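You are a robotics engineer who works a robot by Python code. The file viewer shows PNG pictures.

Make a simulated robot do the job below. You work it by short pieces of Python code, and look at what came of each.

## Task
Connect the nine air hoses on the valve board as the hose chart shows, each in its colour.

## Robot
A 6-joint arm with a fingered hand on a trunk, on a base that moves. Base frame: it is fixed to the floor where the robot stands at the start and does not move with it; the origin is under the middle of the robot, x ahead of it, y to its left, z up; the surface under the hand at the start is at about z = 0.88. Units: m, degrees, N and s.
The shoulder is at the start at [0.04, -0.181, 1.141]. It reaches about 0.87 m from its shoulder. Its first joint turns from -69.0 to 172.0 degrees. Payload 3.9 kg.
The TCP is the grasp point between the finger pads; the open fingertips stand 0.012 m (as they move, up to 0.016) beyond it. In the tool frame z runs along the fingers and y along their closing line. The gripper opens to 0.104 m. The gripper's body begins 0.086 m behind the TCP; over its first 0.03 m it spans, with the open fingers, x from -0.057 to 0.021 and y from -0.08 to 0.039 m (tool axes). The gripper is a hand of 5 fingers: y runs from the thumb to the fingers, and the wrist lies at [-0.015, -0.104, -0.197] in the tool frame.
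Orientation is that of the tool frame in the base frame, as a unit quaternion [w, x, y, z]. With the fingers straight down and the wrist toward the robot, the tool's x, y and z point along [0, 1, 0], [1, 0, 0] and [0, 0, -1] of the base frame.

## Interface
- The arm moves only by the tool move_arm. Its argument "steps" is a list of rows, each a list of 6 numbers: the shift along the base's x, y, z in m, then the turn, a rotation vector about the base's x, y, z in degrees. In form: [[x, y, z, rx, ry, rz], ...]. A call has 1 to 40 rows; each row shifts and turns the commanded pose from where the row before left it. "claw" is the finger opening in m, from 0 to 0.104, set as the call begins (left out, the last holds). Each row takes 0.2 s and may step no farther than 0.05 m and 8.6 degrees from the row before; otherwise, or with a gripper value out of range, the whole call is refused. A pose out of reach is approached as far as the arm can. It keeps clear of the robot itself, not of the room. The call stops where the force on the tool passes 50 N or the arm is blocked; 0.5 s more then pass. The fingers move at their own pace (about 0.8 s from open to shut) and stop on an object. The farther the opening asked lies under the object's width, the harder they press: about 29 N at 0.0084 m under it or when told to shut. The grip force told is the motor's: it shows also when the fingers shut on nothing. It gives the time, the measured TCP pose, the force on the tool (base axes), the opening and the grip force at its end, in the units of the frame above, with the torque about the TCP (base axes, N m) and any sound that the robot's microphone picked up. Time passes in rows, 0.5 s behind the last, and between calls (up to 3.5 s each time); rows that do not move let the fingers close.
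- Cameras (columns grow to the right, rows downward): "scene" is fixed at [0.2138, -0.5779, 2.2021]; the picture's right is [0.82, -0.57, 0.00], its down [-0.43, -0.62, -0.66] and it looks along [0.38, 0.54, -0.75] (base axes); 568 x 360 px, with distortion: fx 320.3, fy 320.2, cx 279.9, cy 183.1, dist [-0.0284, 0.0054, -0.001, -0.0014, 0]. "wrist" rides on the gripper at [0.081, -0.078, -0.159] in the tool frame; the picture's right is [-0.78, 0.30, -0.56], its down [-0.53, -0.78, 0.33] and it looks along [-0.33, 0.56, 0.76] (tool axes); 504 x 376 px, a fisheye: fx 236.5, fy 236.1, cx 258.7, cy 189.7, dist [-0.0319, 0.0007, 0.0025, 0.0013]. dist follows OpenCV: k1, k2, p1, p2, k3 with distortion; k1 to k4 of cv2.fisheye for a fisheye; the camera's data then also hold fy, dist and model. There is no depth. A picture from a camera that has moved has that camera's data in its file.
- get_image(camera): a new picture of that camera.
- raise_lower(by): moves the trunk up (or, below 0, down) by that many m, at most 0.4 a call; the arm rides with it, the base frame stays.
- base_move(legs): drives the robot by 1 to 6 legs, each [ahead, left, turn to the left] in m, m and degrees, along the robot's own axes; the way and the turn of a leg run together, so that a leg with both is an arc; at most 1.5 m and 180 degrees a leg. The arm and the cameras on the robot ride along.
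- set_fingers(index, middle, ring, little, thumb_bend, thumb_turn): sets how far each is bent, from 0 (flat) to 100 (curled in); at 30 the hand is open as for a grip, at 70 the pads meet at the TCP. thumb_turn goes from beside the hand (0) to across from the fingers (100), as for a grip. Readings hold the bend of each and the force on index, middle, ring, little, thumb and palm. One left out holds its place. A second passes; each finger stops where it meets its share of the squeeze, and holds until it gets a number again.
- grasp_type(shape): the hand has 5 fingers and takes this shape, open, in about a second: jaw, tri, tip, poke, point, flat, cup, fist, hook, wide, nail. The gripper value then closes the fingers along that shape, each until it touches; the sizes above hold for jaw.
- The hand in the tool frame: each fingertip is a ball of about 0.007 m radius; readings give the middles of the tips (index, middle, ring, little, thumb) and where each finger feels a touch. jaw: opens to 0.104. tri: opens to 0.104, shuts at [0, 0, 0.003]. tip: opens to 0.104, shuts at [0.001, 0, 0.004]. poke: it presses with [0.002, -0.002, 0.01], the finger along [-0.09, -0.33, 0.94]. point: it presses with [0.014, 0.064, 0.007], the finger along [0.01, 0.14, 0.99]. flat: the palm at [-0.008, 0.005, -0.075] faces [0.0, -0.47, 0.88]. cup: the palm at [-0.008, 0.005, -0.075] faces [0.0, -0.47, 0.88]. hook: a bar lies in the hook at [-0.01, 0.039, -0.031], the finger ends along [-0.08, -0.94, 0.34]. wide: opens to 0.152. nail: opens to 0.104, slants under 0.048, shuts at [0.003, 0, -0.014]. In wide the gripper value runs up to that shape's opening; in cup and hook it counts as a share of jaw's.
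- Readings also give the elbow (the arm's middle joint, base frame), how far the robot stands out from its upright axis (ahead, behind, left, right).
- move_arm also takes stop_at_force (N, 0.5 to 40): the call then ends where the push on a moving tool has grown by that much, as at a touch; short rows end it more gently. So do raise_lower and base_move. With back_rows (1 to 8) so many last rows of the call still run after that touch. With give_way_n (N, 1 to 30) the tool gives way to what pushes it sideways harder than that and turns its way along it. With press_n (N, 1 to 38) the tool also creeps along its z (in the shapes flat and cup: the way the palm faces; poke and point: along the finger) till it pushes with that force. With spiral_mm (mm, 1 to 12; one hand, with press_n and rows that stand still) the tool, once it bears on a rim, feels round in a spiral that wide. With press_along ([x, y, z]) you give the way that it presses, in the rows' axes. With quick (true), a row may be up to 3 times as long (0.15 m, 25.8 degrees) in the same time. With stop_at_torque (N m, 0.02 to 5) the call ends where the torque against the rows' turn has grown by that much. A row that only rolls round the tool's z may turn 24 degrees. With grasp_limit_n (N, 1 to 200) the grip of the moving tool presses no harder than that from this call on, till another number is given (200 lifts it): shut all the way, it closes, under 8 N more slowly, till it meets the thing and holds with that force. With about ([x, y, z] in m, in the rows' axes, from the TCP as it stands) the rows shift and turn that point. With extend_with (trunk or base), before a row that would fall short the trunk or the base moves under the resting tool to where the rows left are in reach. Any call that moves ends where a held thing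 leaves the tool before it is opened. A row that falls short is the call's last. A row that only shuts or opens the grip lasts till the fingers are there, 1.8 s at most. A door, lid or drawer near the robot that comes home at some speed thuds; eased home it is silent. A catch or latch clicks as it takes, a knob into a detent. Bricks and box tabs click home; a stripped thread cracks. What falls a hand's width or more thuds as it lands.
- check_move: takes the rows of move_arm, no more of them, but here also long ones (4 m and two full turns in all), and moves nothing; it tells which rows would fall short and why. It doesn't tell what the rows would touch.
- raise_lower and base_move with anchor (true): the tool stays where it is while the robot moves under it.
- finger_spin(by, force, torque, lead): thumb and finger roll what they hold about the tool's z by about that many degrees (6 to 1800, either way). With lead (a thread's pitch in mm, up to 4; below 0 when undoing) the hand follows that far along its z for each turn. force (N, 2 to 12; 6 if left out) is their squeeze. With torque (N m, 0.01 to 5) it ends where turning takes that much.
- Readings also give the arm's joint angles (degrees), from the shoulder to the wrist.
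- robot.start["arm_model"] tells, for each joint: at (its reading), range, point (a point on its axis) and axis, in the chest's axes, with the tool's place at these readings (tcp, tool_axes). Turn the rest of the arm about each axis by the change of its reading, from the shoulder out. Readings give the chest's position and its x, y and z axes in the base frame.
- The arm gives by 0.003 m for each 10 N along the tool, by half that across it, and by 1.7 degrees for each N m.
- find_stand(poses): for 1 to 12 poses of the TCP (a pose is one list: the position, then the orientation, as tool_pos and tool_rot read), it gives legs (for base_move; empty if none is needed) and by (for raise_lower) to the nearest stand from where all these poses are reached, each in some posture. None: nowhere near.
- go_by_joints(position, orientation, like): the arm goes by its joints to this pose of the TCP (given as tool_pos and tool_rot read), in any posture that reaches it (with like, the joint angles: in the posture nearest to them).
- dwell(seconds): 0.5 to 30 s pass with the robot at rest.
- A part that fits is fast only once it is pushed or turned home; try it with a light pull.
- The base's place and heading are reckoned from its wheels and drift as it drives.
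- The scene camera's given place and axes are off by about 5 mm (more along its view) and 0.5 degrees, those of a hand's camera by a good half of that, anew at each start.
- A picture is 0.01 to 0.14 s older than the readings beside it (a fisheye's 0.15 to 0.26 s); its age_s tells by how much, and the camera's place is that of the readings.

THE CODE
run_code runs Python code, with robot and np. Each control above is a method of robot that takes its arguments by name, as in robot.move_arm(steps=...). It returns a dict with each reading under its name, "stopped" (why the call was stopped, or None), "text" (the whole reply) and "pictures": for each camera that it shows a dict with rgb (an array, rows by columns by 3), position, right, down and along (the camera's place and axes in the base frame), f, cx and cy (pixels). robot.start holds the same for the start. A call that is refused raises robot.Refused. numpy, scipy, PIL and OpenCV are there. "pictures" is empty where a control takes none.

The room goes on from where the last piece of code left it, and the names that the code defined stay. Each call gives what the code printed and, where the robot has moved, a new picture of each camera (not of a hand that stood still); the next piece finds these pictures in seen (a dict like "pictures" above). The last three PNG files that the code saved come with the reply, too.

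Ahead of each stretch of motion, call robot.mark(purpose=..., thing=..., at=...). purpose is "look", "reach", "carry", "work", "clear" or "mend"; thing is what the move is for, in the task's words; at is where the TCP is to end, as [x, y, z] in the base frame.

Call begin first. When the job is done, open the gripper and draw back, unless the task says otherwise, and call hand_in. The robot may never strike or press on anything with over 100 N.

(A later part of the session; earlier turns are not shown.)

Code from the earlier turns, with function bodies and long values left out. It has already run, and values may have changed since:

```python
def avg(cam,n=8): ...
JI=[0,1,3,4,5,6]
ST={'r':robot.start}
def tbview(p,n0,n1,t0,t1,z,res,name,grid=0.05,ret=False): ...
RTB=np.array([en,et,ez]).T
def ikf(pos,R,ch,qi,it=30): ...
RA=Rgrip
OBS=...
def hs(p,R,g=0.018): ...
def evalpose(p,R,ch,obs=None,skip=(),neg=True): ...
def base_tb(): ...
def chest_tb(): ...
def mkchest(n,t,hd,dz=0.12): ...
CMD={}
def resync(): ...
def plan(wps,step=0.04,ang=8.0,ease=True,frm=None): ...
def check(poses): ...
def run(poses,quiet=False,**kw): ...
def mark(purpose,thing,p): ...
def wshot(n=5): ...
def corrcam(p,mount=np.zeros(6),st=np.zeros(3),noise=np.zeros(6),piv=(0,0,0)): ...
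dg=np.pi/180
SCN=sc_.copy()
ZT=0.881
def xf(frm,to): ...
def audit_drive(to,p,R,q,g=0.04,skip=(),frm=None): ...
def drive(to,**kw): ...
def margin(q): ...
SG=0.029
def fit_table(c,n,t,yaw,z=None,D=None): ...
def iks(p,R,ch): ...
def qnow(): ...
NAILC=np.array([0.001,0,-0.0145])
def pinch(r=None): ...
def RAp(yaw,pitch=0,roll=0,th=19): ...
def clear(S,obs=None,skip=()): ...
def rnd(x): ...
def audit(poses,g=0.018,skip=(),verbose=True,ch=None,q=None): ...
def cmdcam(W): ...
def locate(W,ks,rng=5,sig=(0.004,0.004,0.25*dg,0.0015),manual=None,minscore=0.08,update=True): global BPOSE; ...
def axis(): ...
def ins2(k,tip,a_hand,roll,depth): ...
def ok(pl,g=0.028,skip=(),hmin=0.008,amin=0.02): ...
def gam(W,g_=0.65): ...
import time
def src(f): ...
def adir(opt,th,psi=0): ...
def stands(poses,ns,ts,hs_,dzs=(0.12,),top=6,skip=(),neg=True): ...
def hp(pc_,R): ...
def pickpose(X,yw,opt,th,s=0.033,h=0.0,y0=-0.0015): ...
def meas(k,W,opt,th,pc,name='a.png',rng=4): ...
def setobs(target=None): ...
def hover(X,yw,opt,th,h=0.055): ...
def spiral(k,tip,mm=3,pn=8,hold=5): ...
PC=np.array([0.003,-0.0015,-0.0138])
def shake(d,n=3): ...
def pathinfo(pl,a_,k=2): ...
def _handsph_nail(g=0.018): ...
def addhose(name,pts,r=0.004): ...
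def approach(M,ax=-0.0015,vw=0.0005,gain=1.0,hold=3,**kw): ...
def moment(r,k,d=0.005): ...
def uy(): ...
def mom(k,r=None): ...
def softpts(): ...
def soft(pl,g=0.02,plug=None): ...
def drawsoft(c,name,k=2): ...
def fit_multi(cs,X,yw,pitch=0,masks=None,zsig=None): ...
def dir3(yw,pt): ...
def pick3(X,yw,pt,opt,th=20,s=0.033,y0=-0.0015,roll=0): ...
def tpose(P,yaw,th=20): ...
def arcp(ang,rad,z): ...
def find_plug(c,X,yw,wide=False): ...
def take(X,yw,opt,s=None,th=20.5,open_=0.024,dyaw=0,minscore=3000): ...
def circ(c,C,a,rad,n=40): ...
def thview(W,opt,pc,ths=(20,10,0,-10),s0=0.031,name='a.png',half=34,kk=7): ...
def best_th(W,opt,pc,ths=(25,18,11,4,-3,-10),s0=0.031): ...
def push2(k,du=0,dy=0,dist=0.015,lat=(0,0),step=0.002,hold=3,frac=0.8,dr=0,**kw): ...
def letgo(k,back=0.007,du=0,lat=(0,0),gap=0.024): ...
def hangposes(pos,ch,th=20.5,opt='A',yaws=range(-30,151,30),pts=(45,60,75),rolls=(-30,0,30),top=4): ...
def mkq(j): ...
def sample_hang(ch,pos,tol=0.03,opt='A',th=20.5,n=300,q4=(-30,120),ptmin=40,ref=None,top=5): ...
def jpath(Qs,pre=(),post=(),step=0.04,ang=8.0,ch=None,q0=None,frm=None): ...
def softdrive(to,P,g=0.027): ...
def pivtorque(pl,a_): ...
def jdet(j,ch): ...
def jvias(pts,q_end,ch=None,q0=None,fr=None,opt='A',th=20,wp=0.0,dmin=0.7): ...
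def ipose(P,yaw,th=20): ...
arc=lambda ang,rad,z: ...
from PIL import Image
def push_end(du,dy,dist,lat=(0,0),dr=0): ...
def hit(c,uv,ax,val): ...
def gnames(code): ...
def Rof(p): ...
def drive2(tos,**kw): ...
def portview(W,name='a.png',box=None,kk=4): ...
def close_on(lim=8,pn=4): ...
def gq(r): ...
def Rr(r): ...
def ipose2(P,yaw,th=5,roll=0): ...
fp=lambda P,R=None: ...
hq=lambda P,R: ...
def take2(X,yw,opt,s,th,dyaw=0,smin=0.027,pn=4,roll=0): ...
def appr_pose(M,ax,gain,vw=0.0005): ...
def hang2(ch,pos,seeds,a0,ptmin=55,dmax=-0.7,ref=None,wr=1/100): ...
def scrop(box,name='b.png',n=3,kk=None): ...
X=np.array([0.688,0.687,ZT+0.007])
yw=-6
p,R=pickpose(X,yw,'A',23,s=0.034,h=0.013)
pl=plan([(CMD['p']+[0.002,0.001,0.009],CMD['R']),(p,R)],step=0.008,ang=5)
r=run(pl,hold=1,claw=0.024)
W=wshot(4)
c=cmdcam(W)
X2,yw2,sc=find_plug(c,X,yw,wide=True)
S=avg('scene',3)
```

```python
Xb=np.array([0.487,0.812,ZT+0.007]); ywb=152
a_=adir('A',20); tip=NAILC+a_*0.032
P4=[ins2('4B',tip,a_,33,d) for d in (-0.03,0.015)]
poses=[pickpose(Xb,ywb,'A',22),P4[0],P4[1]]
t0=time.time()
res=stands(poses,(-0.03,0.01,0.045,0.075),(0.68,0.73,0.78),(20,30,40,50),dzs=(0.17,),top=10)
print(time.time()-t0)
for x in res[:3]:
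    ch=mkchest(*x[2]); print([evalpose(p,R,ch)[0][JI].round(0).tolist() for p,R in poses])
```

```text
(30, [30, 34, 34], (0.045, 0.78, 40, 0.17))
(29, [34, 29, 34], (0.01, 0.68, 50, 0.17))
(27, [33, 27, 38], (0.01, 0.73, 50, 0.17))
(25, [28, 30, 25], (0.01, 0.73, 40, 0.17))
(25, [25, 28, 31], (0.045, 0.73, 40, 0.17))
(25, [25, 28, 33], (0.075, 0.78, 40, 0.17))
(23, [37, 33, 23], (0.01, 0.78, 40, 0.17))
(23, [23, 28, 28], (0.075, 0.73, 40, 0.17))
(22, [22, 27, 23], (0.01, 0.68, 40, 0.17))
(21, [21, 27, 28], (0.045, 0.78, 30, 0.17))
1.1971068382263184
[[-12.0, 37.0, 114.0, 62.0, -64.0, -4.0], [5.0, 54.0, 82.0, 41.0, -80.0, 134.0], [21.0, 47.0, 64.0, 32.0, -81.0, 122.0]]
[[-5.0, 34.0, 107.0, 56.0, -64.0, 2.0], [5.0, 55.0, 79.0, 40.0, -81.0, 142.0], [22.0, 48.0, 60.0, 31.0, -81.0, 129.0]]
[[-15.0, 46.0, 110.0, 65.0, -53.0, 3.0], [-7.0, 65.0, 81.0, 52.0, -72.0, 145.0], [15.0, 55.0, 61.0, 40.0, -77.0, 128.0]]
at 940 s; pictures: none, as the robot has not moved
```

```python
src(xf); print([k for k in OBS])
to=(0.045,0.775,40)
ph,Rh=hover(Xb,ywb,'A',22,h=0.05)
f=xf(np.array(to,float),base_tb()); p0_,R0_=f(ph,Rh); print(p0_)
pre=[(CMD['p']+[-0.035,-0.008,0.012],CMD['R']),(CMD['p']+[-0.08,-0.01,0.07],RA(5,22,0))]
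pl=jpath([(p0_+[0,0,0.0],R0_)],pre=pre,step=0.04,ang=8.3)
print(len(pl),ok(pl,0.024)); pathinfo(pl,adir('A',22),3)
audit_drive(to,p0_,R0_,ST['qend'],g=0.024)
```

```text
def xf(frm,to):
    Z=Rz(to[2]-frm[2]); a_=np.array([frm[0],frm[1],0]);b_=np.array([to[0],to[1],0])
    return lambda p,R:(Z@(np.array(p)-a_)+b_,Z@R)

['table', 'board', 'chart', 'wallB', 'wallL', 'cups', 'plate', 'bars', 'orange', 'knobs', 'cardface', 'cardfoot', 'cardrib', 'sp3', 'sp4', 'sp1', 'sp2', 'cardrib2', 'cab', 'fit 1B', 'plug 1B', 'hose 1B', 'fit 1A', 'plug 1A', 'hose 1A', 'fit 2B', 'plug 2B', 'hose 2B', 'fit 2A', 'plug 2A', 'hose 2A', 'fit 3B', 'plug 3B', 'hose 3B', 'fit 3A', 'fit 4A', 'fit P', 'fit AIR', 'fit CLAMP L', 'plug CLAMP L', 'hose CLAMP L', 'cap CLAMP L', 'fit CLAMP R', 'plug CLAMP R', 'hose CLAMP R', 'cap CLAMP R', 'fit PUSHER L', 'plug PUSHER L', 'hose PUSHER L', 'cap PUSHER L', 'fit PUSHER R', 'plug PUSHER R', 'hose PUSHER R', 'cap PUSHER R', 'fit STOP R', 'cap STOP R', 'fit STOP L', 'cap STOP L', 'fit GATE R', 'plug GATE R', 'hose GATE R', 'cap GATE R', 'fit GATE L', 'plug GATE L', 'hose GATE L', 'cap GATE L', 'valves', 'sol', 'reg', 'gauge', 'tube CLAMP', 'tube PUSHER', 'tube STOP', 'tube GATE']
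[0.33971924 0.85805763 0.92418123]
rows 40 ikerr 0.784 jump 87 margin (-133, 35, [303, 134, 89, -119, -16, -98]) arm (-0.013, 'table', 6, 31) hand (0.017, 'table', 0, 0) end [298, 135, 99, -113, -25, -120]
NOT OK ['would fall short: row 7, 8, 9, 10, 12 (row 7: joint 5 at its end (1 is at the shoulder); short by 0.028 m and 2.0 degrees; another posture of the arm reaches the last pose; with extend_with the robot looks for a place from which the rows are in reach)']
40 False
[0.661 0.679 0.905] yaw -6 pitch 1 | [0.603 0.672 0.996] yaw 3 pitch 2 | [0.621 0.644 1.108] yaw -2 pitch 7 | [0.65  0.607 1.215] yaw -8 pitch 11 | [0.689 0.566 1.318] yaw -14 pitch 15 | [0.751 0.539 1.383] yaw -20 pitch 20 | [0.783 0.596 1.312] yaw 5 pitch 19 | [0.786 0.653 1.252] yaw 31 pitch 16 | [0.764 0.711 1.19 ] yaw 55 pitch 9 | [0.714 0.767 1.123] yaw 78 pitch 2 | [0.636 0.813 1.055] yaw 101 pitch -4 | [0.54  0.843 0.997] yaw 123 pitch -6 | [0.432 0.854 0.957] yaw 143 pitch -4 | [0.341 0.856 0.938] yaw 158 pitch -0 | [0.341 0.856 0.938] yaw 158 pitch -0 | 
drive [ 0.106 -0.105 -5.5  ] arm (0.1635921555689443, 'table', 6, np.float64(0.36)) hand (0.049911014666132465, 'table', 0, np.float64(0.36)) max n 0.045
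at 940 s; pictures: scene, wrist
```

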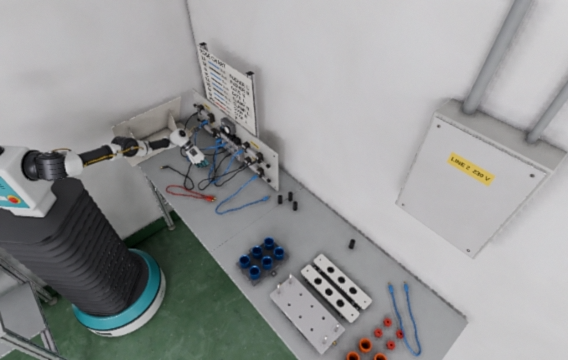

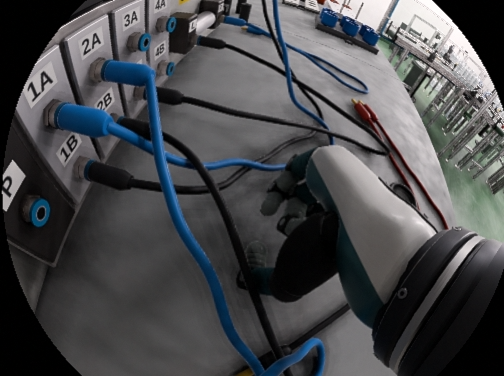

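```python
qs=mkq([40,25,36,-23,-81,130]); ch=chest_tb()
q_=qs
for p,R in pre: q_,e=ikf(p,R,ch,q_,60); print(q_[JI].round(0),e)
pl1=plan(pre,step=0.03)
pl2=jpath([(p0_,R0_)],step=0.04,ang=8.3,q0=q_,frm=pre[-1])
pl=plan(pre+pl2[1::2]+[pl2[-1]],step=0.04,ang=8.3)
a__=audit(pl[1:],0.024,q=qs); print(check(pl)); pathinfo(pl,adir('A',22),3)
audit_drive(to,p0_,R0_,a__['q'],g=0.024)
```

```text
[ 37.  26.  44. -22. -90. 133.] 6.578448253533625e-05
[  21.   31.   79.  -14. -104.  122.] 2.7961662881280034e-05
rows 22 ikerr 0.000 jump 23 margin (12, 1, [23, 30, 75, -15, -103, 124]) arm (0.139, 'table', 7, 0) hand (0.026, 'table', 1, 13) end [-11, 47, 122, 66, -62, 6]
['every row is in reach']
[0.66  0.679 0.905] yaw -6 pitch 1 | [0.6   0.679 0.965] yaw 10 pitch -2 | [0.587 0.711 0.942] yaw 34 pitch -9 | [0.561 0.744 0.928] yaw 59 pitch -12 | [0.524 0.776 0.921] yaw 84 pitch -10 | [0.476 0.805 0.92 ] yaw 108 pitch -7 | [0.419 0.831 0.924] yaw 132 pitch -3 | [0.346 0.855 0.937] yaw 155 pitch -0 | [0.341 0.856 0.938] yaw 158 pitch -0 | 
drive [ 0.106 -0.105 -5.5  ] arm (0.1620234976900158, 'table', 2, np.float64(1.0)) hand (0.049911014666132465, 'table', 0, np.float64(0.36)) max n 0.045
at 940 s; pictures: scene, wrist
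```

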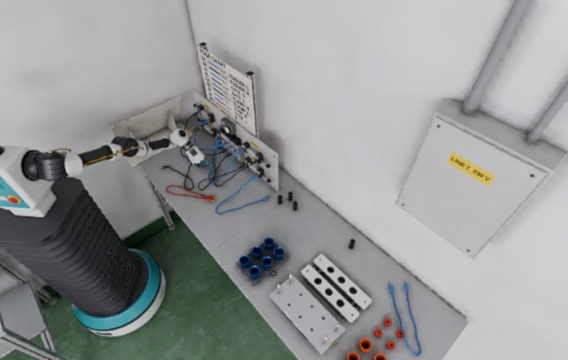

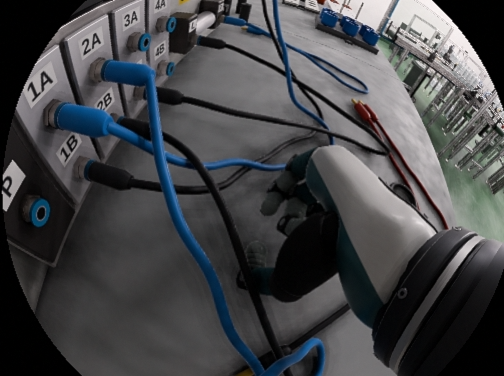

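```python
n2=len(pl2); pl2b=[(p+np.array([-0.02,-0.01,0.05])*np.sin(np.pi*(i+1)/n2),R) for i,(p,R) in enumerate(pl2)]
pl=plan(pre+pl2b[1::2]+[pl2b[-1]],step=0.04,ang=8.3)
a__=audit(pl[1:],0.024,q=qs); ck=check(pl); print(ck)
if ck[0].startswith('every') and a__['h']>0.015:
    mark('reach','black hose plug',ph)
    r=run(pl)
    if not r['stopped']:
        r=drive(to)
        W=wshot(4); c=locate(W,['4A','4B','3A','P','STOP R','STOP L'],rng=12,sig=(0.01,0.01,0.6*dg,0.0015))
        X,yw,sc=find_plug(c,Xb,ywb,wide=True)
        tbview(gam(c,0.6),0.40,0.80,0.60,1.0,ZT+0.007,0.0004,'a.png',grid=0.05)
```

```text
rows 22 ikerr 0.000 jump 22 margin (11, 2, [19, 32, 83, -10, -104, 118]) arm (0.139, 'table', 7, 0) hand (0.041, 'table', 0, 0) end [-11, 47, 122, 66, -62, 6]
['every row is in reach']
t 945.6 stop: None | tcp [0.3383 0.856  0.9221] err mm [-1.4 -2.  -2.1] [-0.2  0.1 -0.1] | F [-0.4  0.9  0. ] gap 0.025 grip 0.0 ff [0.0, 0.0, 0.0, 0.0, 0.0, 0.0]
t 947.5 stop: None | tcp [0.4922 0.8076 0.9225] err mm None None | F [ 0.6  0.1 -0.2] gap 0.025 grip 0.1 ff [0.0, 0.0, 0.1, 0.1, 0.0, 0.1]
base [ 0.0443  0.7663 40.2   ]
board [ 0.809   0.6572  1.7238 -0.0032] shift mm [ 1.3 -1.4 -1.7] res px {'P': 0.5, 'STOP R': 5.9, 'STOP L': 0.1}
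plug [0.4802 0.8144 0.888 ] yaw 155.5 score 4205
at 947 s; pictures: scene, wrist, a.png
```

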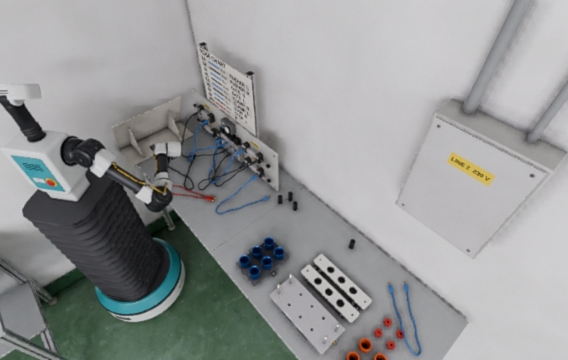

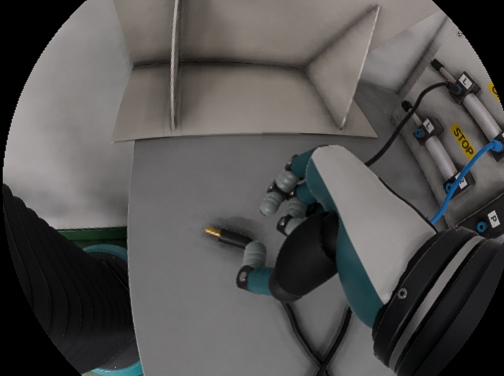

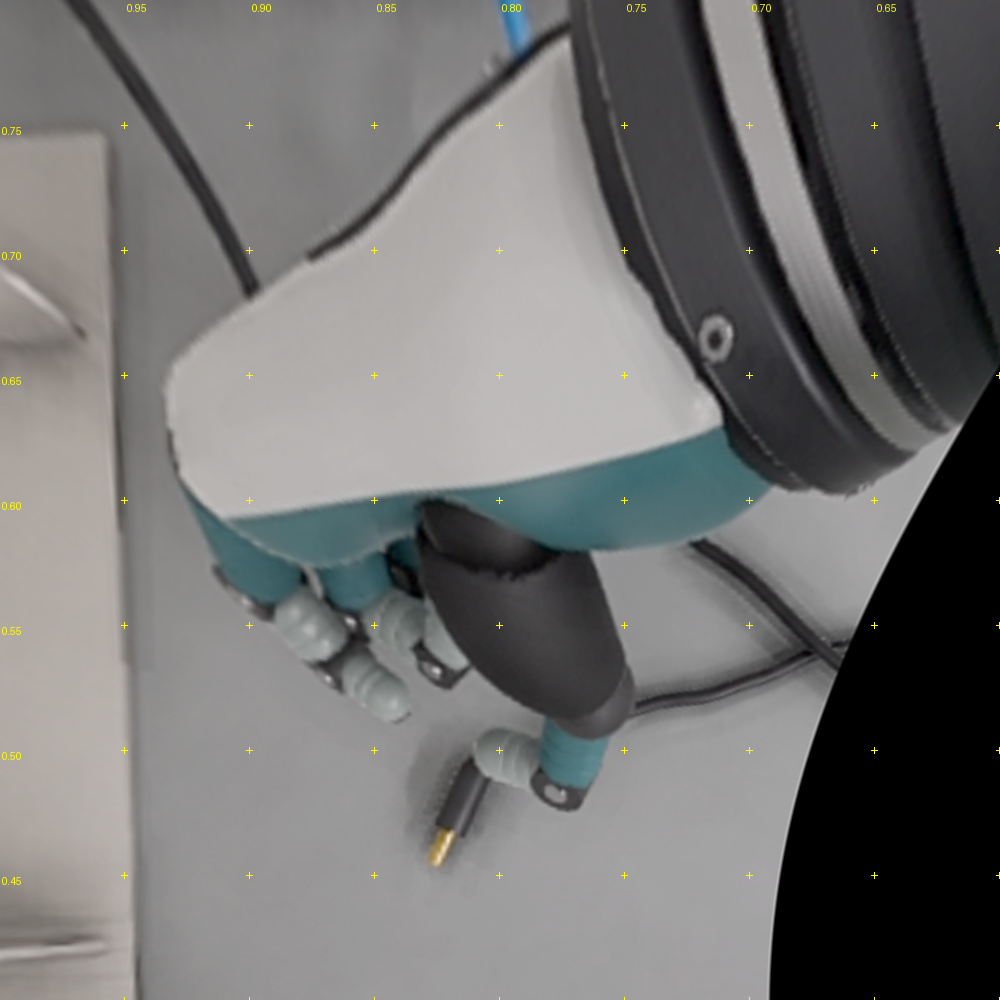

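```python
setobs('4B')
mark('reach','black hose plug',pickpose(X,yw,'A',23)[0])
r=take2(X,yw,'A',0.034,23,pn=5)
```

```text
rows 5 ikerr 0.000 jump 3 margin (22, 0, [-12, 46, 122, 65, -63, 4]) arm (0.158, 'hose 2A', 6, 4) hand (0.097, 'cardfoot', 2, 4) end [-10, 38, 116, 64, -66, -5]
t 948.7 stop: None | tcp [0.4818 0.8163 0.8773] err mm [0.7 0.6 0. ] [-0.   0.   0.1] | F [-0.5 -0.3  0.5] gap 0.025 grip 0.0 ff [0.0, 0.1, 0.1, 0.0, 0.1, 0.1]
plug [0.4788 0.8136 0.888 ] yaw 158.4 score 5226
s 0.0351 lat -0.0012
t 949.7 stop: None | tcp [0.4804 0.8168 0.8738] err mm None None | F [0.6 0.5 4. ] gap 0.0253 grip 0.0 ff [1.6, 0.1, 0.0, 0.0, 2.8, 0.0]
    {'mean force': [0.12, -0.07, 1.57], 'touch': [[-0.0024, 0.0166, -0.0081], None, None, None, [-0.0015, -0.0216, -0.0079]]}
pinch z 0.8876
t 951.5 stop: None | tcp [0.481  0.817  0.8716] err mm [ 0.5  0.1 -2.2] [0. 0. 0.] | F [-0.4  0.2  4. ] gap 0.0087 grip 8.0 ff [11.4, 0.0, 0.0, 0.0, 8.3, 0.1]
    {'mean force': [-0.13, 0.11, 4.3], 'touch': [[0.0028, 0.0079, -0.0125], None, None, None, [0.0021, -0.0078, -0.0145]]}
951.5 gap 8.7 F 11.4 | tipz -14.4 -15.9 touchz -12.5 -14.5 dy 15.7 tips dy 22.7
at 951 s; pictures: scene, wrist, b.png
```

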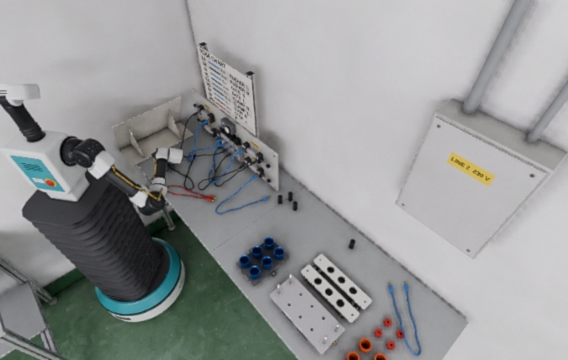

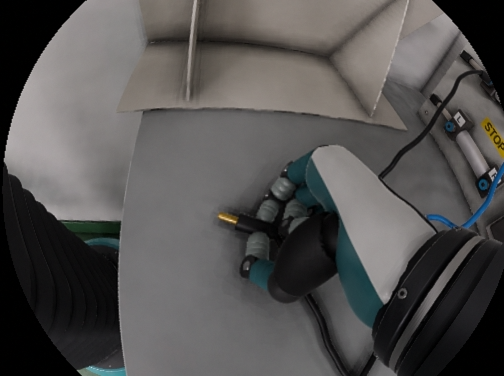

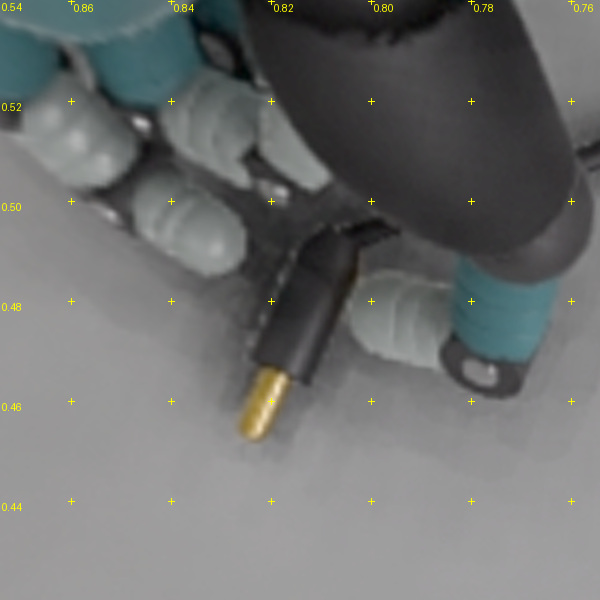

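```python
a_=adir('A',22); tip=NAILC+a_*0.035
P0=CMD['p']+CMD['R']@PC
pre=[(CMD['p']+[0,0,0.025],CMD['R'])]
pe=ins2('4B',tip,a_,33,-0.028)
wv=[hp([0.515,0.79,0.975],RAp(128,12,5,22)),hp([0.585,0.715,1.02],RAp(75,12,15,22)),hp([0.665,0.615,1.01],RAp(22,5,28,22)),pe]
pl=jpath(wv,pre=pre,step=0.03,ang=7.5); print(len(pl),ok(pl,0.008,skip=('table',))); pathinfo(pl,a_,3)
for roll in (28,33,38,43):
    print(roll,[rnd(clear(hs(*ins2('4B',tip,adir('A',th),roll,d),0.008))) for th,d in ((22,-0.01),(22,0.017),(15,0.017))])
```

```text
Traceback (most recent call last):
  File "code472", line 6, in <module>
    pl=jpath(wv,pre=pre,step=0.03,ang=7.5); print(len(pl),ok(pl,0.008,skip=('table',))); pathinfo(pl,a_,3)
  File "code297", line 7, in jpath
    c=iks(*x,ch); assert c,'no ik'; c=[y for y in c if margin(y)>-3] or c; Q.append(min(c,key=lambda y:np.abs(y-Q[-1]).sum())); last=x
                         ^
AssertionError: no ik
at 951 s; pictures: none, as the robot has not moved
```

```python
ch=chest_tb()
for w in wv: print(w[0].round(3),[(q[JI].round(0).tolist(),round(margin(q))) for q in iks(*w,ch)])
for P,yw_ in (([0.53,0.79,0.975],128),([0.60,0.715,1.0],75),([0.68,0.62,1.0],22)):
  for pit,ro in ((0,0),(10,0),(0,15),(0,30),(10,-15)):
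    w=hp(P,RAp(yw_,pit,ro,22)); print(P,pit,ro,[(q[JI].round(0).tolist(),round(margin(q))) for q in iks(*w,ch) if q[5]<0])
```

```text
[0.512 0.794 0.962] [([-27.0, 72.0, 126.0, 65.0, -34.0, 45.0], 18), ([-27.0, 72.0, 126.0, -115.0, 34.0, -135.0], 18)]
[0.584 0.721 1.007] []
[0.666 0.621 0.997] []
[0.753 0.573 0.924] [([1.0, 57.0, 87.0, 42.0, -79.0, 140.0], 32), ([1.0, 57.0, 87.0, -138.0, 79.0, -40.0], 26)]
[0.53, 0.79, 0.975] 0 0 [([-21.0, 60.0, 128.0, 47.0, -48.0, 45.0], 16)]
[0.53, 0.79, 0.975] 10 0 [([-27.0, 70.0, 125.0, 59.0, -31.0, 46.0], 19)]
[0.53, 0.79, 0.975] 0 15 [([-5.0, 50.0, 124.0, 57.0, -77.0, 38.0], 20)]
[0.53, 0.79, 0.975] 0 30 [([9.0, 39.0, 115.0, 58.0, -102.0, 36.0], 13)]
[0.53, 0.79, 0.975] 10 -15 [([-35.0, 63.0, 123.0, 29.0, -14.0, 59.0], 21)]
[0.6, 0.715, 1.0] 0 0 [([-27.0, 66.0, 130.0, 14.0, -68.0, 109.0], 14)]
[0.6, 0.715, 1.0] 10 0 []
[0.6, 0.715, 1.0] 0 15 []
[0.6, 0.715, 1.0] 0 30 []
[0.6, 0.715, 1.0] 10 -15 [([-30.0, 49.0, 126.0, -17.0, -57.0, 112.0], 18)]
[0.68, 0.62, 1.0] 0 0 [([2.0, 40.0, 108.0, -1.0, -104.0, 116.0], 11)]
[0.68, 0.62, 1.0] 10 0 [([-6.0, 43.0, 112.0, -4.0, -95.0, 127.0], 20)]
[0.68, 0.62, 1.0] 0 15 [([-8.0, 62.0, 113.0, 31.0, -93.0, 137.0], 22)]
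[0.68, 0.62, 1.0] 0 30 []
[0.68, 0.62, 1.0] 10 -15 [([-0.0, 30.0, 104.0, -30.0, -94.0, 116.0], 21)]
at 951 s; pictures: none, as the robot has not moved
```

```python
for vias in ([[-20,60,126,48,-52,50],[-13,62,114,34,-74,112]],[[-17,56,124,52,-58,45],[-8,62,108,38,-77,112]]):
    pl=jpath(vias+[pe],pre=pre,step=0.03,ang=7.5); print(len(pl),ok(pl,0.008,skip=('table',))); pathinfo(pl,a_,2)
for roll in (28,33,38,43):
    print(roll,[rnd(clear(hs(*ins2('4B',tip,adir('A',th),roll,d),0.008))) for th,d in ((22,-0.01),(22,0.017),(15,0.017))])
```

```text
rows 23 ikerr 0.000 jump 12 margin (18, 4, [-20, 59, 126, 51, -52, 41]) arm (0.075, 'hose PUSHER L', 6, 22) hand (0.017, 'hose 3B', 4, 20) end [1, 57, 87, 42, -79, 140]
23 True
[0.483 0.814 0.903] yaw 156 pitch 1 | [0.509 0.79  0.934] yaw 143 pitch -2 | [0.532 0.778 0.959] yaw 128 pitch -1 | [0.551 0.775 0.97 ] yaw 114 pitch 3 | [0.578 0.756 0.971] yaw 99 pitch 2 | [0.607 0.73  0.971] yaw 84 pitch 0 | [0.636 0.701 0.972] yaw 69 pitch -0 | [0.663 0.675 0.974] yaw 55 pitch 0 | [0.692 0.648 0.972] yaw 40 pitch 2 | [0.719 0.617 0.962] yaw 26 pitch 3 | [0.74  0.586 0.948] yaw 11 pitch 2 | [0.751 0.567 0.936] yaw 2 pitch -0 | [0.751 0.567 0.936] yaw 2 pitch -0 | 
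rows 24 ikerr 0.000 jump 10 margin (20, 5, [-17, 56, 124, 52, -58, 44]) arm (0.075, 'hose PUSHER L', 6, 23) hand (0.019, 'hose 3B', 4, 21) end [1, 57, 87, 42, -79, 140]
24 True
[0.483 0.814 0.903] yaw 156 pitch 1 | [0.501 0.794 0.927] yaw 144 pitch 0 | [0.523 0.779 0.943] yaw 130 pitch 1 | [0.545 0.771 0.956] yaw 116 pitch 2 | [0.575 0.752 0.961] yaw 102 pitch 1 | [0.607 0.727 0.964] yaw 88 pitch -1 | [0.639 0.699 0.969] yaw 74 pitch -3 | [0.668 0.672 0.974] yaw 59 pitch -3 | [0.695 0.649 0.978] yaw 45 pitch -0 | [0.718 0.624 0.974] yaw 32 pitch 1 | [0.737 0.597 0.96 ] yaw 18 pitch 2 | [0.749 0.572 0.941] yaw 4 pitch 0 | [0.751 0.567 0.936] yaw 2 pitch -0 | 
28 [(0.015, 'plug 3B', 5), (0.011, 'plug 3B', 5), (0.004, 'board', 20)]
33 [(0.018, 'plug 3B', 5), (0.014, 'plug 3B', 5), (0.004, 'board', 20)]
38 [(0.019, 'hose CLAMP L', 2), (0.016, 'plug CLAMP L', 3), (0.003, 'board', 20)]
43 [(0.015, 'hose CLAMP L', 3), (0.01, 'plug CLAMP L', 3), (0.002, 'hose PUSHER L', 18)]
at 951 s; pictures: scene, wrist
```

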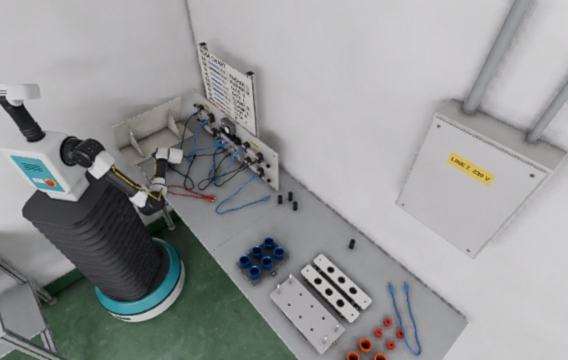

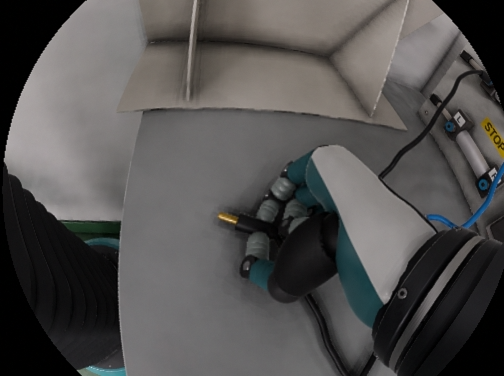

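```python
pl=jpath([[-20,60,126,48,-52,50],[-13,62,114,34,-74,112],pe],pre=pre,step=0.03,ang=7.5)
mark('carry','black hose to 4B',pe[0])
r=run(plan(pre,step=0.0125,ease=False)); print(gq(r))
if not r['stopped'] and r['finger_gap']>0.007 and gq(r):
    pl=jpath([[-20,60,126,48,-52,50],[-13,62,114,34,-74,112],pe],step=0.03,ang=7.5)
    if ok(pl,0.008,skip=('table',)):
        r=run(pl,hold=1,claw=0,grasp_limit_n=15); print(gq(r))
        W=wshot(5); c=locate(W,['4A','4B','3A'],rng=10,sig=(0.006,0.006,0.4*dg,0.0015))
        th=best_th(W,'A',pinch(),s0=0.034)
        M=meas('4B',W,'A',th+3,pinch())
```

```text
t 952.4 stop: None | tcp [0.4823 0.8168 0.8963] err mm [ 1.4 -0.2 -0.3] [-0.1  0.1 -0.1] | F [ 0.   1.  -0.8] gap 0.0075 grip 3.7 ff [3.6, 0.0, 0.0, 0.0, 3.7, 0.0]
    {'touch': [[0.0037, 0.0047, -0.0129], None, None, None, [0.0031, -0.0079, -0.0152]]}
952.4 gap 7.5 F 3.6 | tipz -12.7 -15.3 touchz -12.9 -15.2 dy 12.6 tips dy 24.2
rows 23 ikerr 0.000 jump 11 margin (18, 3, [-19, 58, 126, 52, -53, 38]) arm (0.075, 'hose PUSHER L', 6, 22) hand (0.017, 'hose 3B', 4, 20) end [1, 57, 87, 42, -79, 140]
t 957.6 stop: None | tcp [0.7545 0.5736 0.9231] err mm [ 1.5  0.1 -0.8] [ 0.2  0.2 -0.2] | F [0.8 0.8 0.3] gap 0.0063 grip 6.5 ff [6.7, 0.0, 0.1, 0.0, 6.6, 0.0]
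    {'touch': [[0.003, 0.0051, -0.0127], None, None, None, [0.0036, -0.0078, -0.0157]]}
957.6 gap 6.3 F 6.7 | tipz -13.1 -14.9 touchz -12.7 -15.7 dy 12.9 tips dy 21.7
board [ 8.0490e-01  6.5890e-01  1.5322e+00 -7.0000e-04] shift mm [-4.1  1.7  2.5] res px {'4A': 0.2, '4B': 0.5, '3A': 0.1}
  th 25 psi -4.0 off [ 1.  -1.2] s 34.4 score 6149 tip [33.9 -4.9  1.1]
  th 18 psi -7.1 off [ 0.9 -1.2] s 33.9 score 6183 tip [34.9 -6.8 -3. ]
  th 11 psi -10.1 off [ 0.9 -1.2] s 34.2 score 6350 tip [36.  -8.5 -7. ]
  th 4 psi 4.7 off [-0.   0.4] s 34.8 score 1448 tip [ 37.9   1.9 -11.8]
  th -3 psi 1.2 off [-0.   0.4] s 34.1 score 1509 tip [ 37.3  -0.2 -16. ]
  th -10 psi -3.6 off [-0.2  0.3] s 33.6 score 1597 tip [ 36.3  -3.1 -20.2]
theta 14.3
  th 17.256890585438533 psi -7.4 off [ 0.8 -1.3] s 34.0 score 6219 tip [35.1 -7.  -3.5]
  collar 0.27 shift [-0.3 -0.2 -0.1] | tip-mouth ax -22.2 lat 3.2 view -2.9 l [-0.03  0.99  0.14] v [-0.    0.14 -0.99] plug dir [0.986 0.091 0.138]
at 958 s; pictures: scene, wrist, a.png
```

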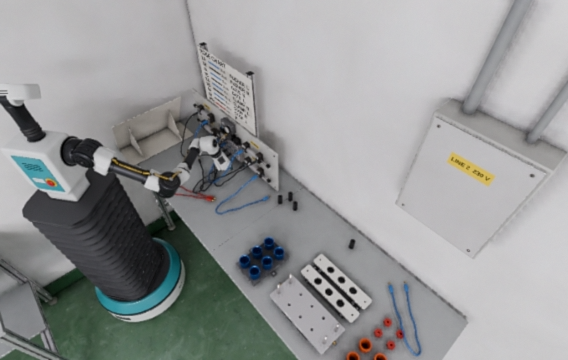

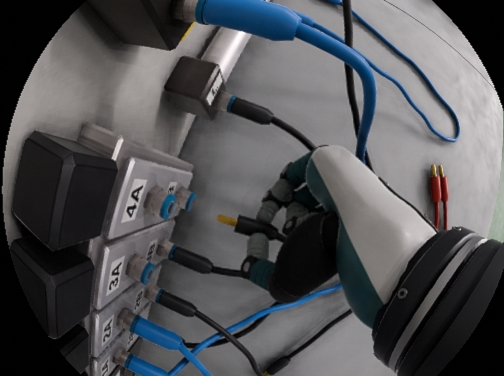

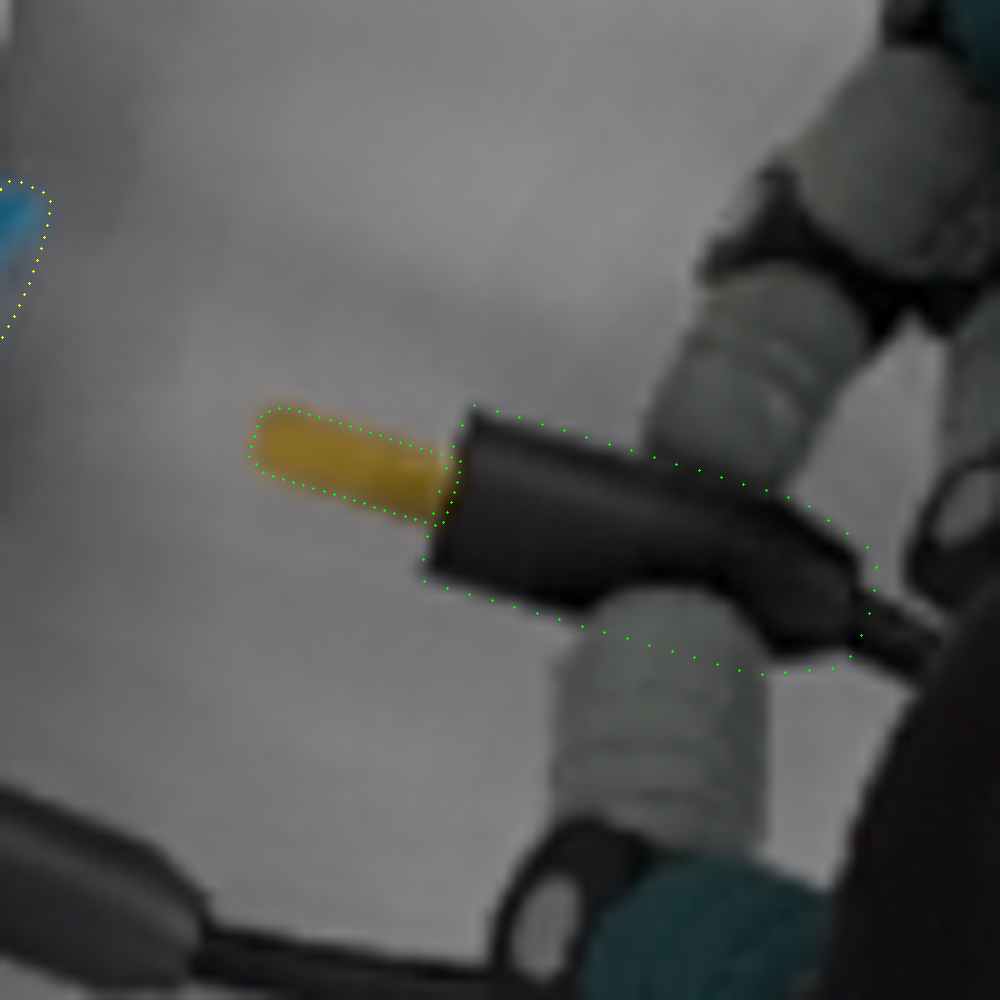

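```python
setobs('4B')
pa=appr_pose(M,-0.001,1.0); print(rnd(clear(hs(*pa,0.008))), rnd(clear(hs(pa[0]+axis()*0.017,pa[1],0.008))))
if clear(hs(*pa,0.008))[0]>0.004:
    mark('work','black hose into 4B',pa[0]+axis()*0.016)
    r=approach(M,ax=-0.001,hold=1,grasp_limit_n=24,claw=0); print(gq(r))
    W=wshot(5); M=meas('4B',W,'A',17,pinch(),rng=3)
```

```text
(0.014, 'plug 3B', 5) (0.008, 'board', 20)
t 959.4 stop: None | tcp [0.7732 0.5726 0.9245] err mm [ 0.4 -0.9  0.2] [ 0.2 -0.2  0.1] | F [-0.5  0.1  0.1] gap 0.0061 grip 11.5 ff [9.9, 0.0, 0.0, 0.0, 9.8, 0.0]
    {'touch': [[0.0039, 0.0051, -0.0132], None, None, None, [0.0034, -0.0075, -0.0142]]}
959.4 gap 6.1 F 9.9 | tipz -13.1 -14.8 touchz -13.2 -14.2 dy 12.6 tips dy 22.6
  th 17 psi -9.0 off [ 0.9 -0.8] s 33.7 score 6359 tip [35.1 -7.3 -3.1]
  collar 0.17 shift [-1.1  0.7  0.2] | tip-mouth ax 0.0 lat -0.8 view 0.7 l [-0.03  0.99  0.17] v [-0.    0.17 -0.99] plug dir [0.999 0.048 0.02 ]
at 959 s; pictures: scene, wrist, a.png
```

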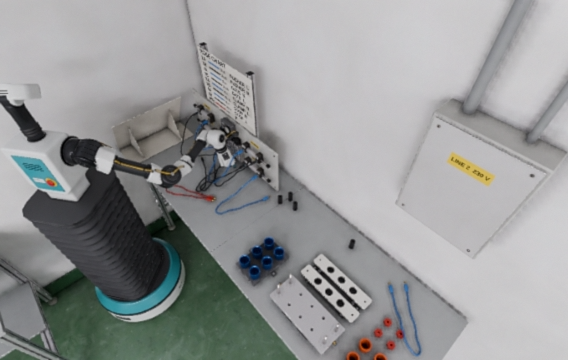

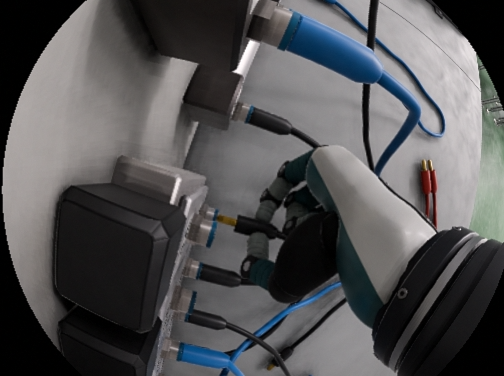

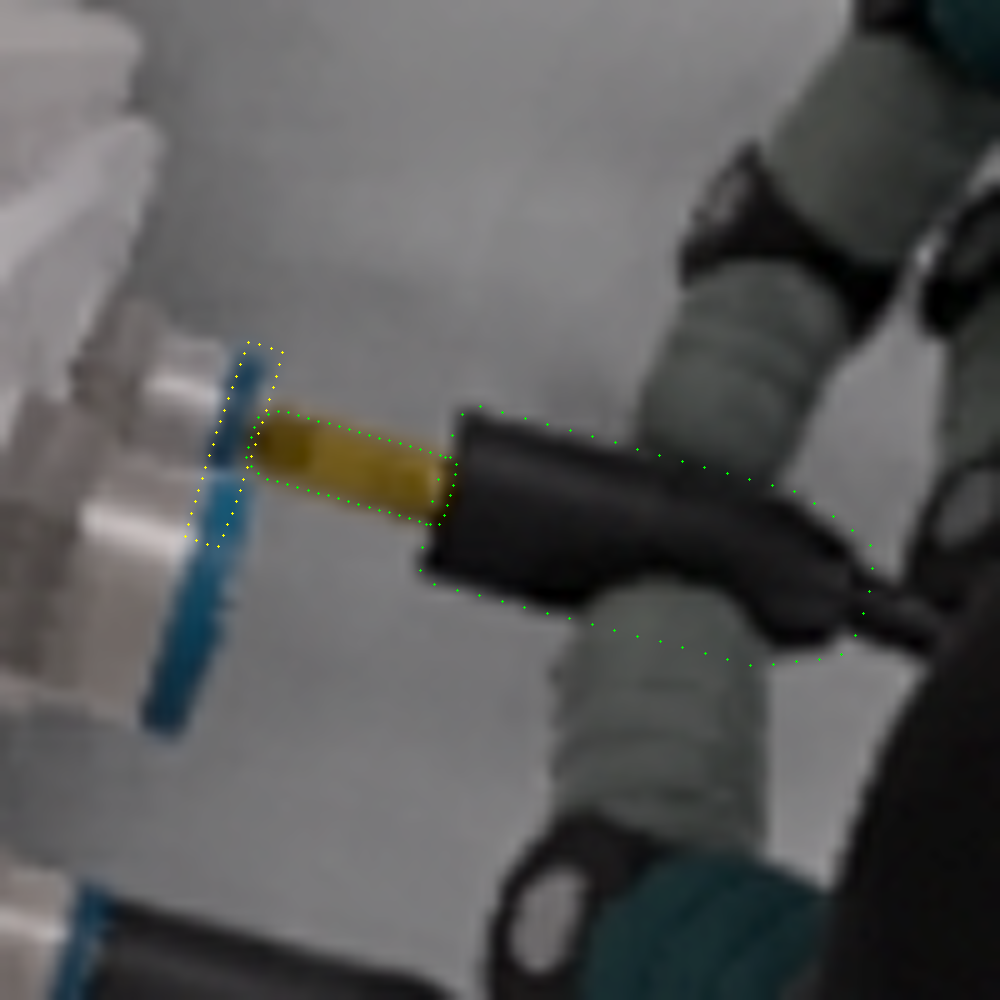

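```python
r=spiral('4B',M['tip'],mm=3); print(gq(r)); mom('4B')
W=wshot(4)
Image.fromarray(np.clip(gam(W,0.7)['rgb'],0,255).astype(np.uint8)).crop((190,170,300,280)).resize((990,990),Image.LANCZOS).save('a.png')
print(rnd(clear(hs(*push_end(8,5,0.016),0.008))))
```

```text
t 964.0 stop: stopped in row 5: it sank and bears again, or is held from two sides; the commanded pose is now the measured o | tcp [0.7841 0.5733 0.9259] err mm [11.2  0.1  1.6] [-0.9 -3.7  1.8] | F [-3.4  1.1  0.3] gap 0.0053 grip 23.5 ff [22.2, 0.0, 0.0, 0.0, 23.5, 0.0]
    {'mean force': [-3.94, 0.29, 0.44], 'touch': [[0.0039, 0.0049, -0.0126], None, None, None, [0.0035, -0.0076, -0.0143]], 'the tool went since the first touch': [0.0088, 0.0031, 0.0015]}
depth [-1.   0.1 -0.7] -> [9.4 1.1 3.1] [0.0042, 0.0071, -0.0139] [0.0027, -0.0132, -0.0148]
964.0 gap 5.3 F 22.2 | tipz -13.9 -14.8 touchz -12.6 -14.3 dy 12.5 tips dy 20.3
  M u 0.017 y -0.020 | F ax -3.9 u 0.1 y -0.9 idx [0.0042, 0.0071, -0.0139] thb [0.0027, -0.0132, -0.0148]
(0.008, 'fit 4A', 6)
at 964 s; pictures: scene, wrist, a.png
```

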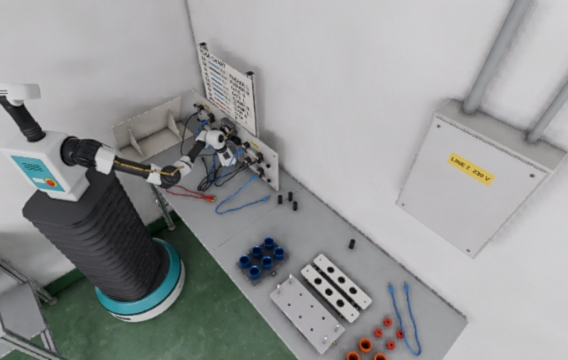

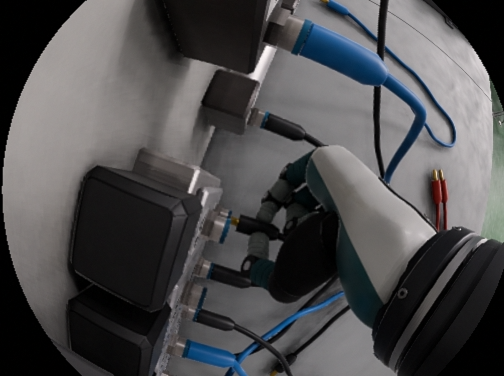

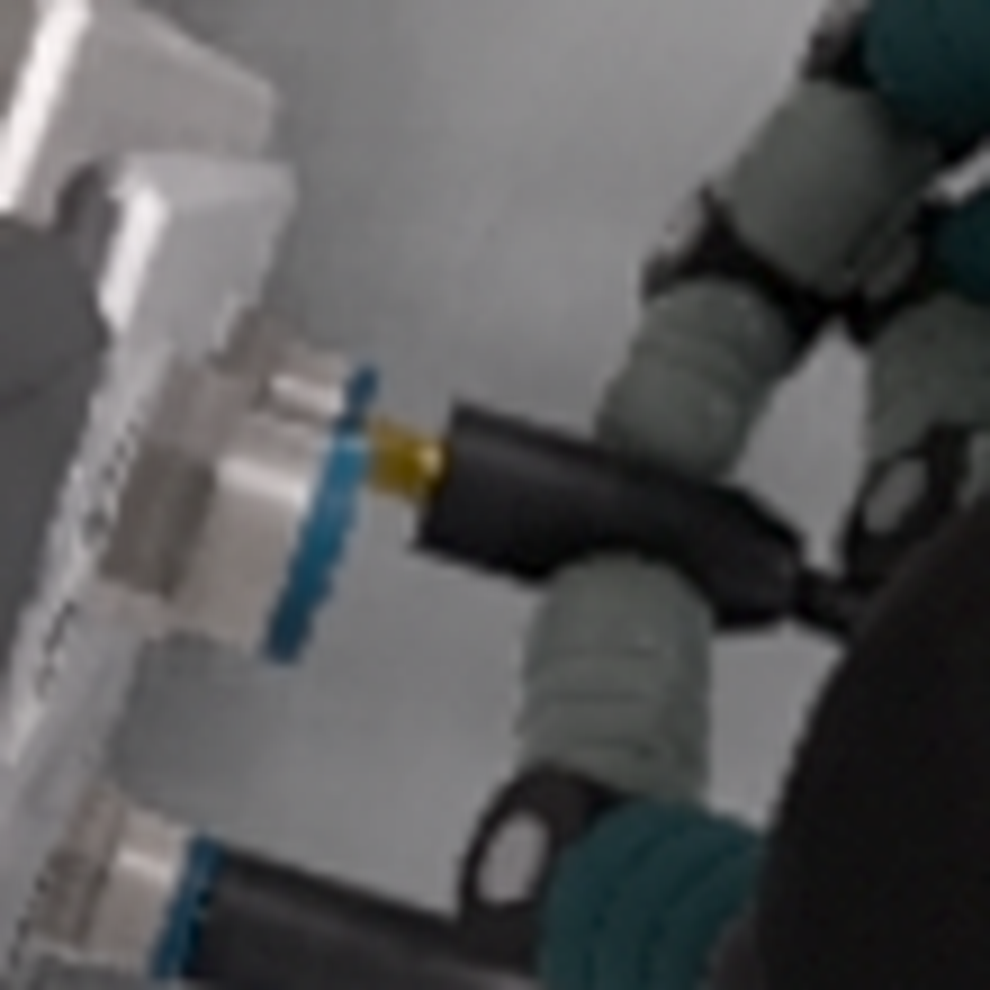

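```python
r=push2('4B',8,5,0.016,lat=(-0.0015,-0.003),claw=0,grasp_limit_n=28); print(gq(r)); print([l for l in r['text'].split('\n') if 'sound' in l or 'snap' in l or 'click' in l])
W=wshot(4)
Image.fromarray(np.clip(gam(W,0.7)['rgb'],0,255).astype(np.uint8)).crop((190,170,300,280)).resize((990,990),Image.LANCZOS).save('a.png')
```

```text
t 966.3 stop: None | tcp [0.7946 0.5736 0.9271] err mm [-6.5 -1.7 -1.7] [0. 0. 0.] | F [-18.7   1.8  -0.4] gap 0.0048 grip 28.2 ff [28.7, 0.0, 0.0, 0.0, 28.4, 0.0]
    {'mean force': [-18.36, -0.78, 0.04], 'touch': [[0.0025, 0.0042, -0.0123], None, None, None, [0.002, -0.0081, -0.012]], 'heard': 'snap'}
  M u 0.036 y -0.015 | F ax -18.3 u 0.9 y -1.4 idx [0.003, 0.0087, -0.0129] thb [-0.0005, -0.0121, -0.0163]
966.3 gap 4.8 F 28.7 | tipz -12.9 -16.3 touchz -12.3 -12.0 dy 12.3 tips dy 20.8
['heard: snap']
at 966 s; pictures: scene, wrist, a.png
```

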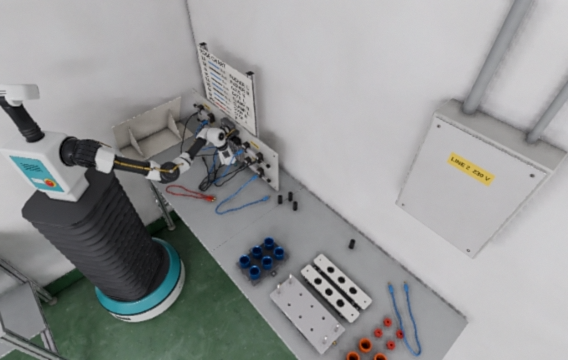

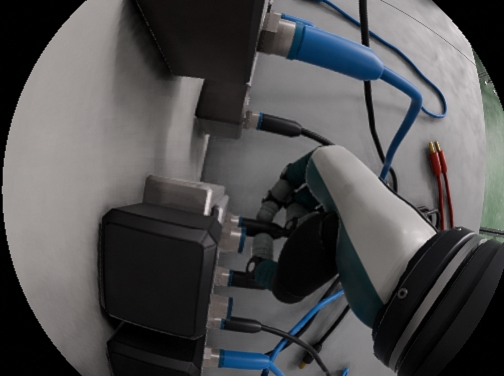

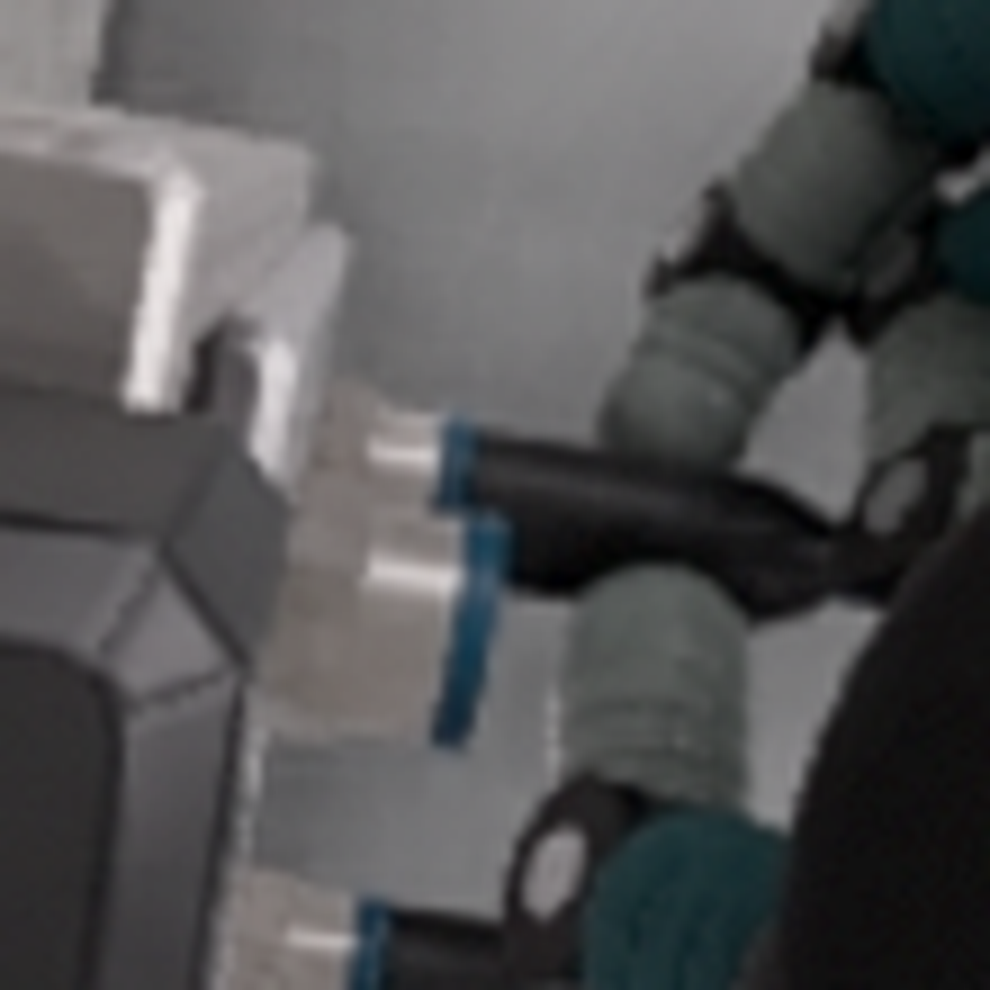

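```python
r=letgo('4B',0.008,5,lat=(0.0005,0.003),gap=0.023); resync()
W=wshot(4); c=cmdcam(W)
tbview(gam(c,0.6),0.50,0.80,0.50,0.85,ZT+0.007,0.00035,'a.png',grid=0.05)
S=avg('scene',3)
tbview(gam(corrcam(S,SCN),0.8),0.38,0.85,0.35,1.0,ZT+0.004,0.0007,'b.png')
```

```text
t 969.5 stop: None | tcp [0.7917 0.5745 0.9269] err mm [-1.6  1.5  0.1] [0. 0. 0.] | F [ 0.8 -0.1  0.6] gap 0.0244 grip 0.0 ff [0.0, 0.0, 0.0, 0.0, 0.0, 0.0]
    {'mean force': [-0.79, -0.06, 0.03]}
at 970 s; pictures: scene, wrist, a.png, b.png
```

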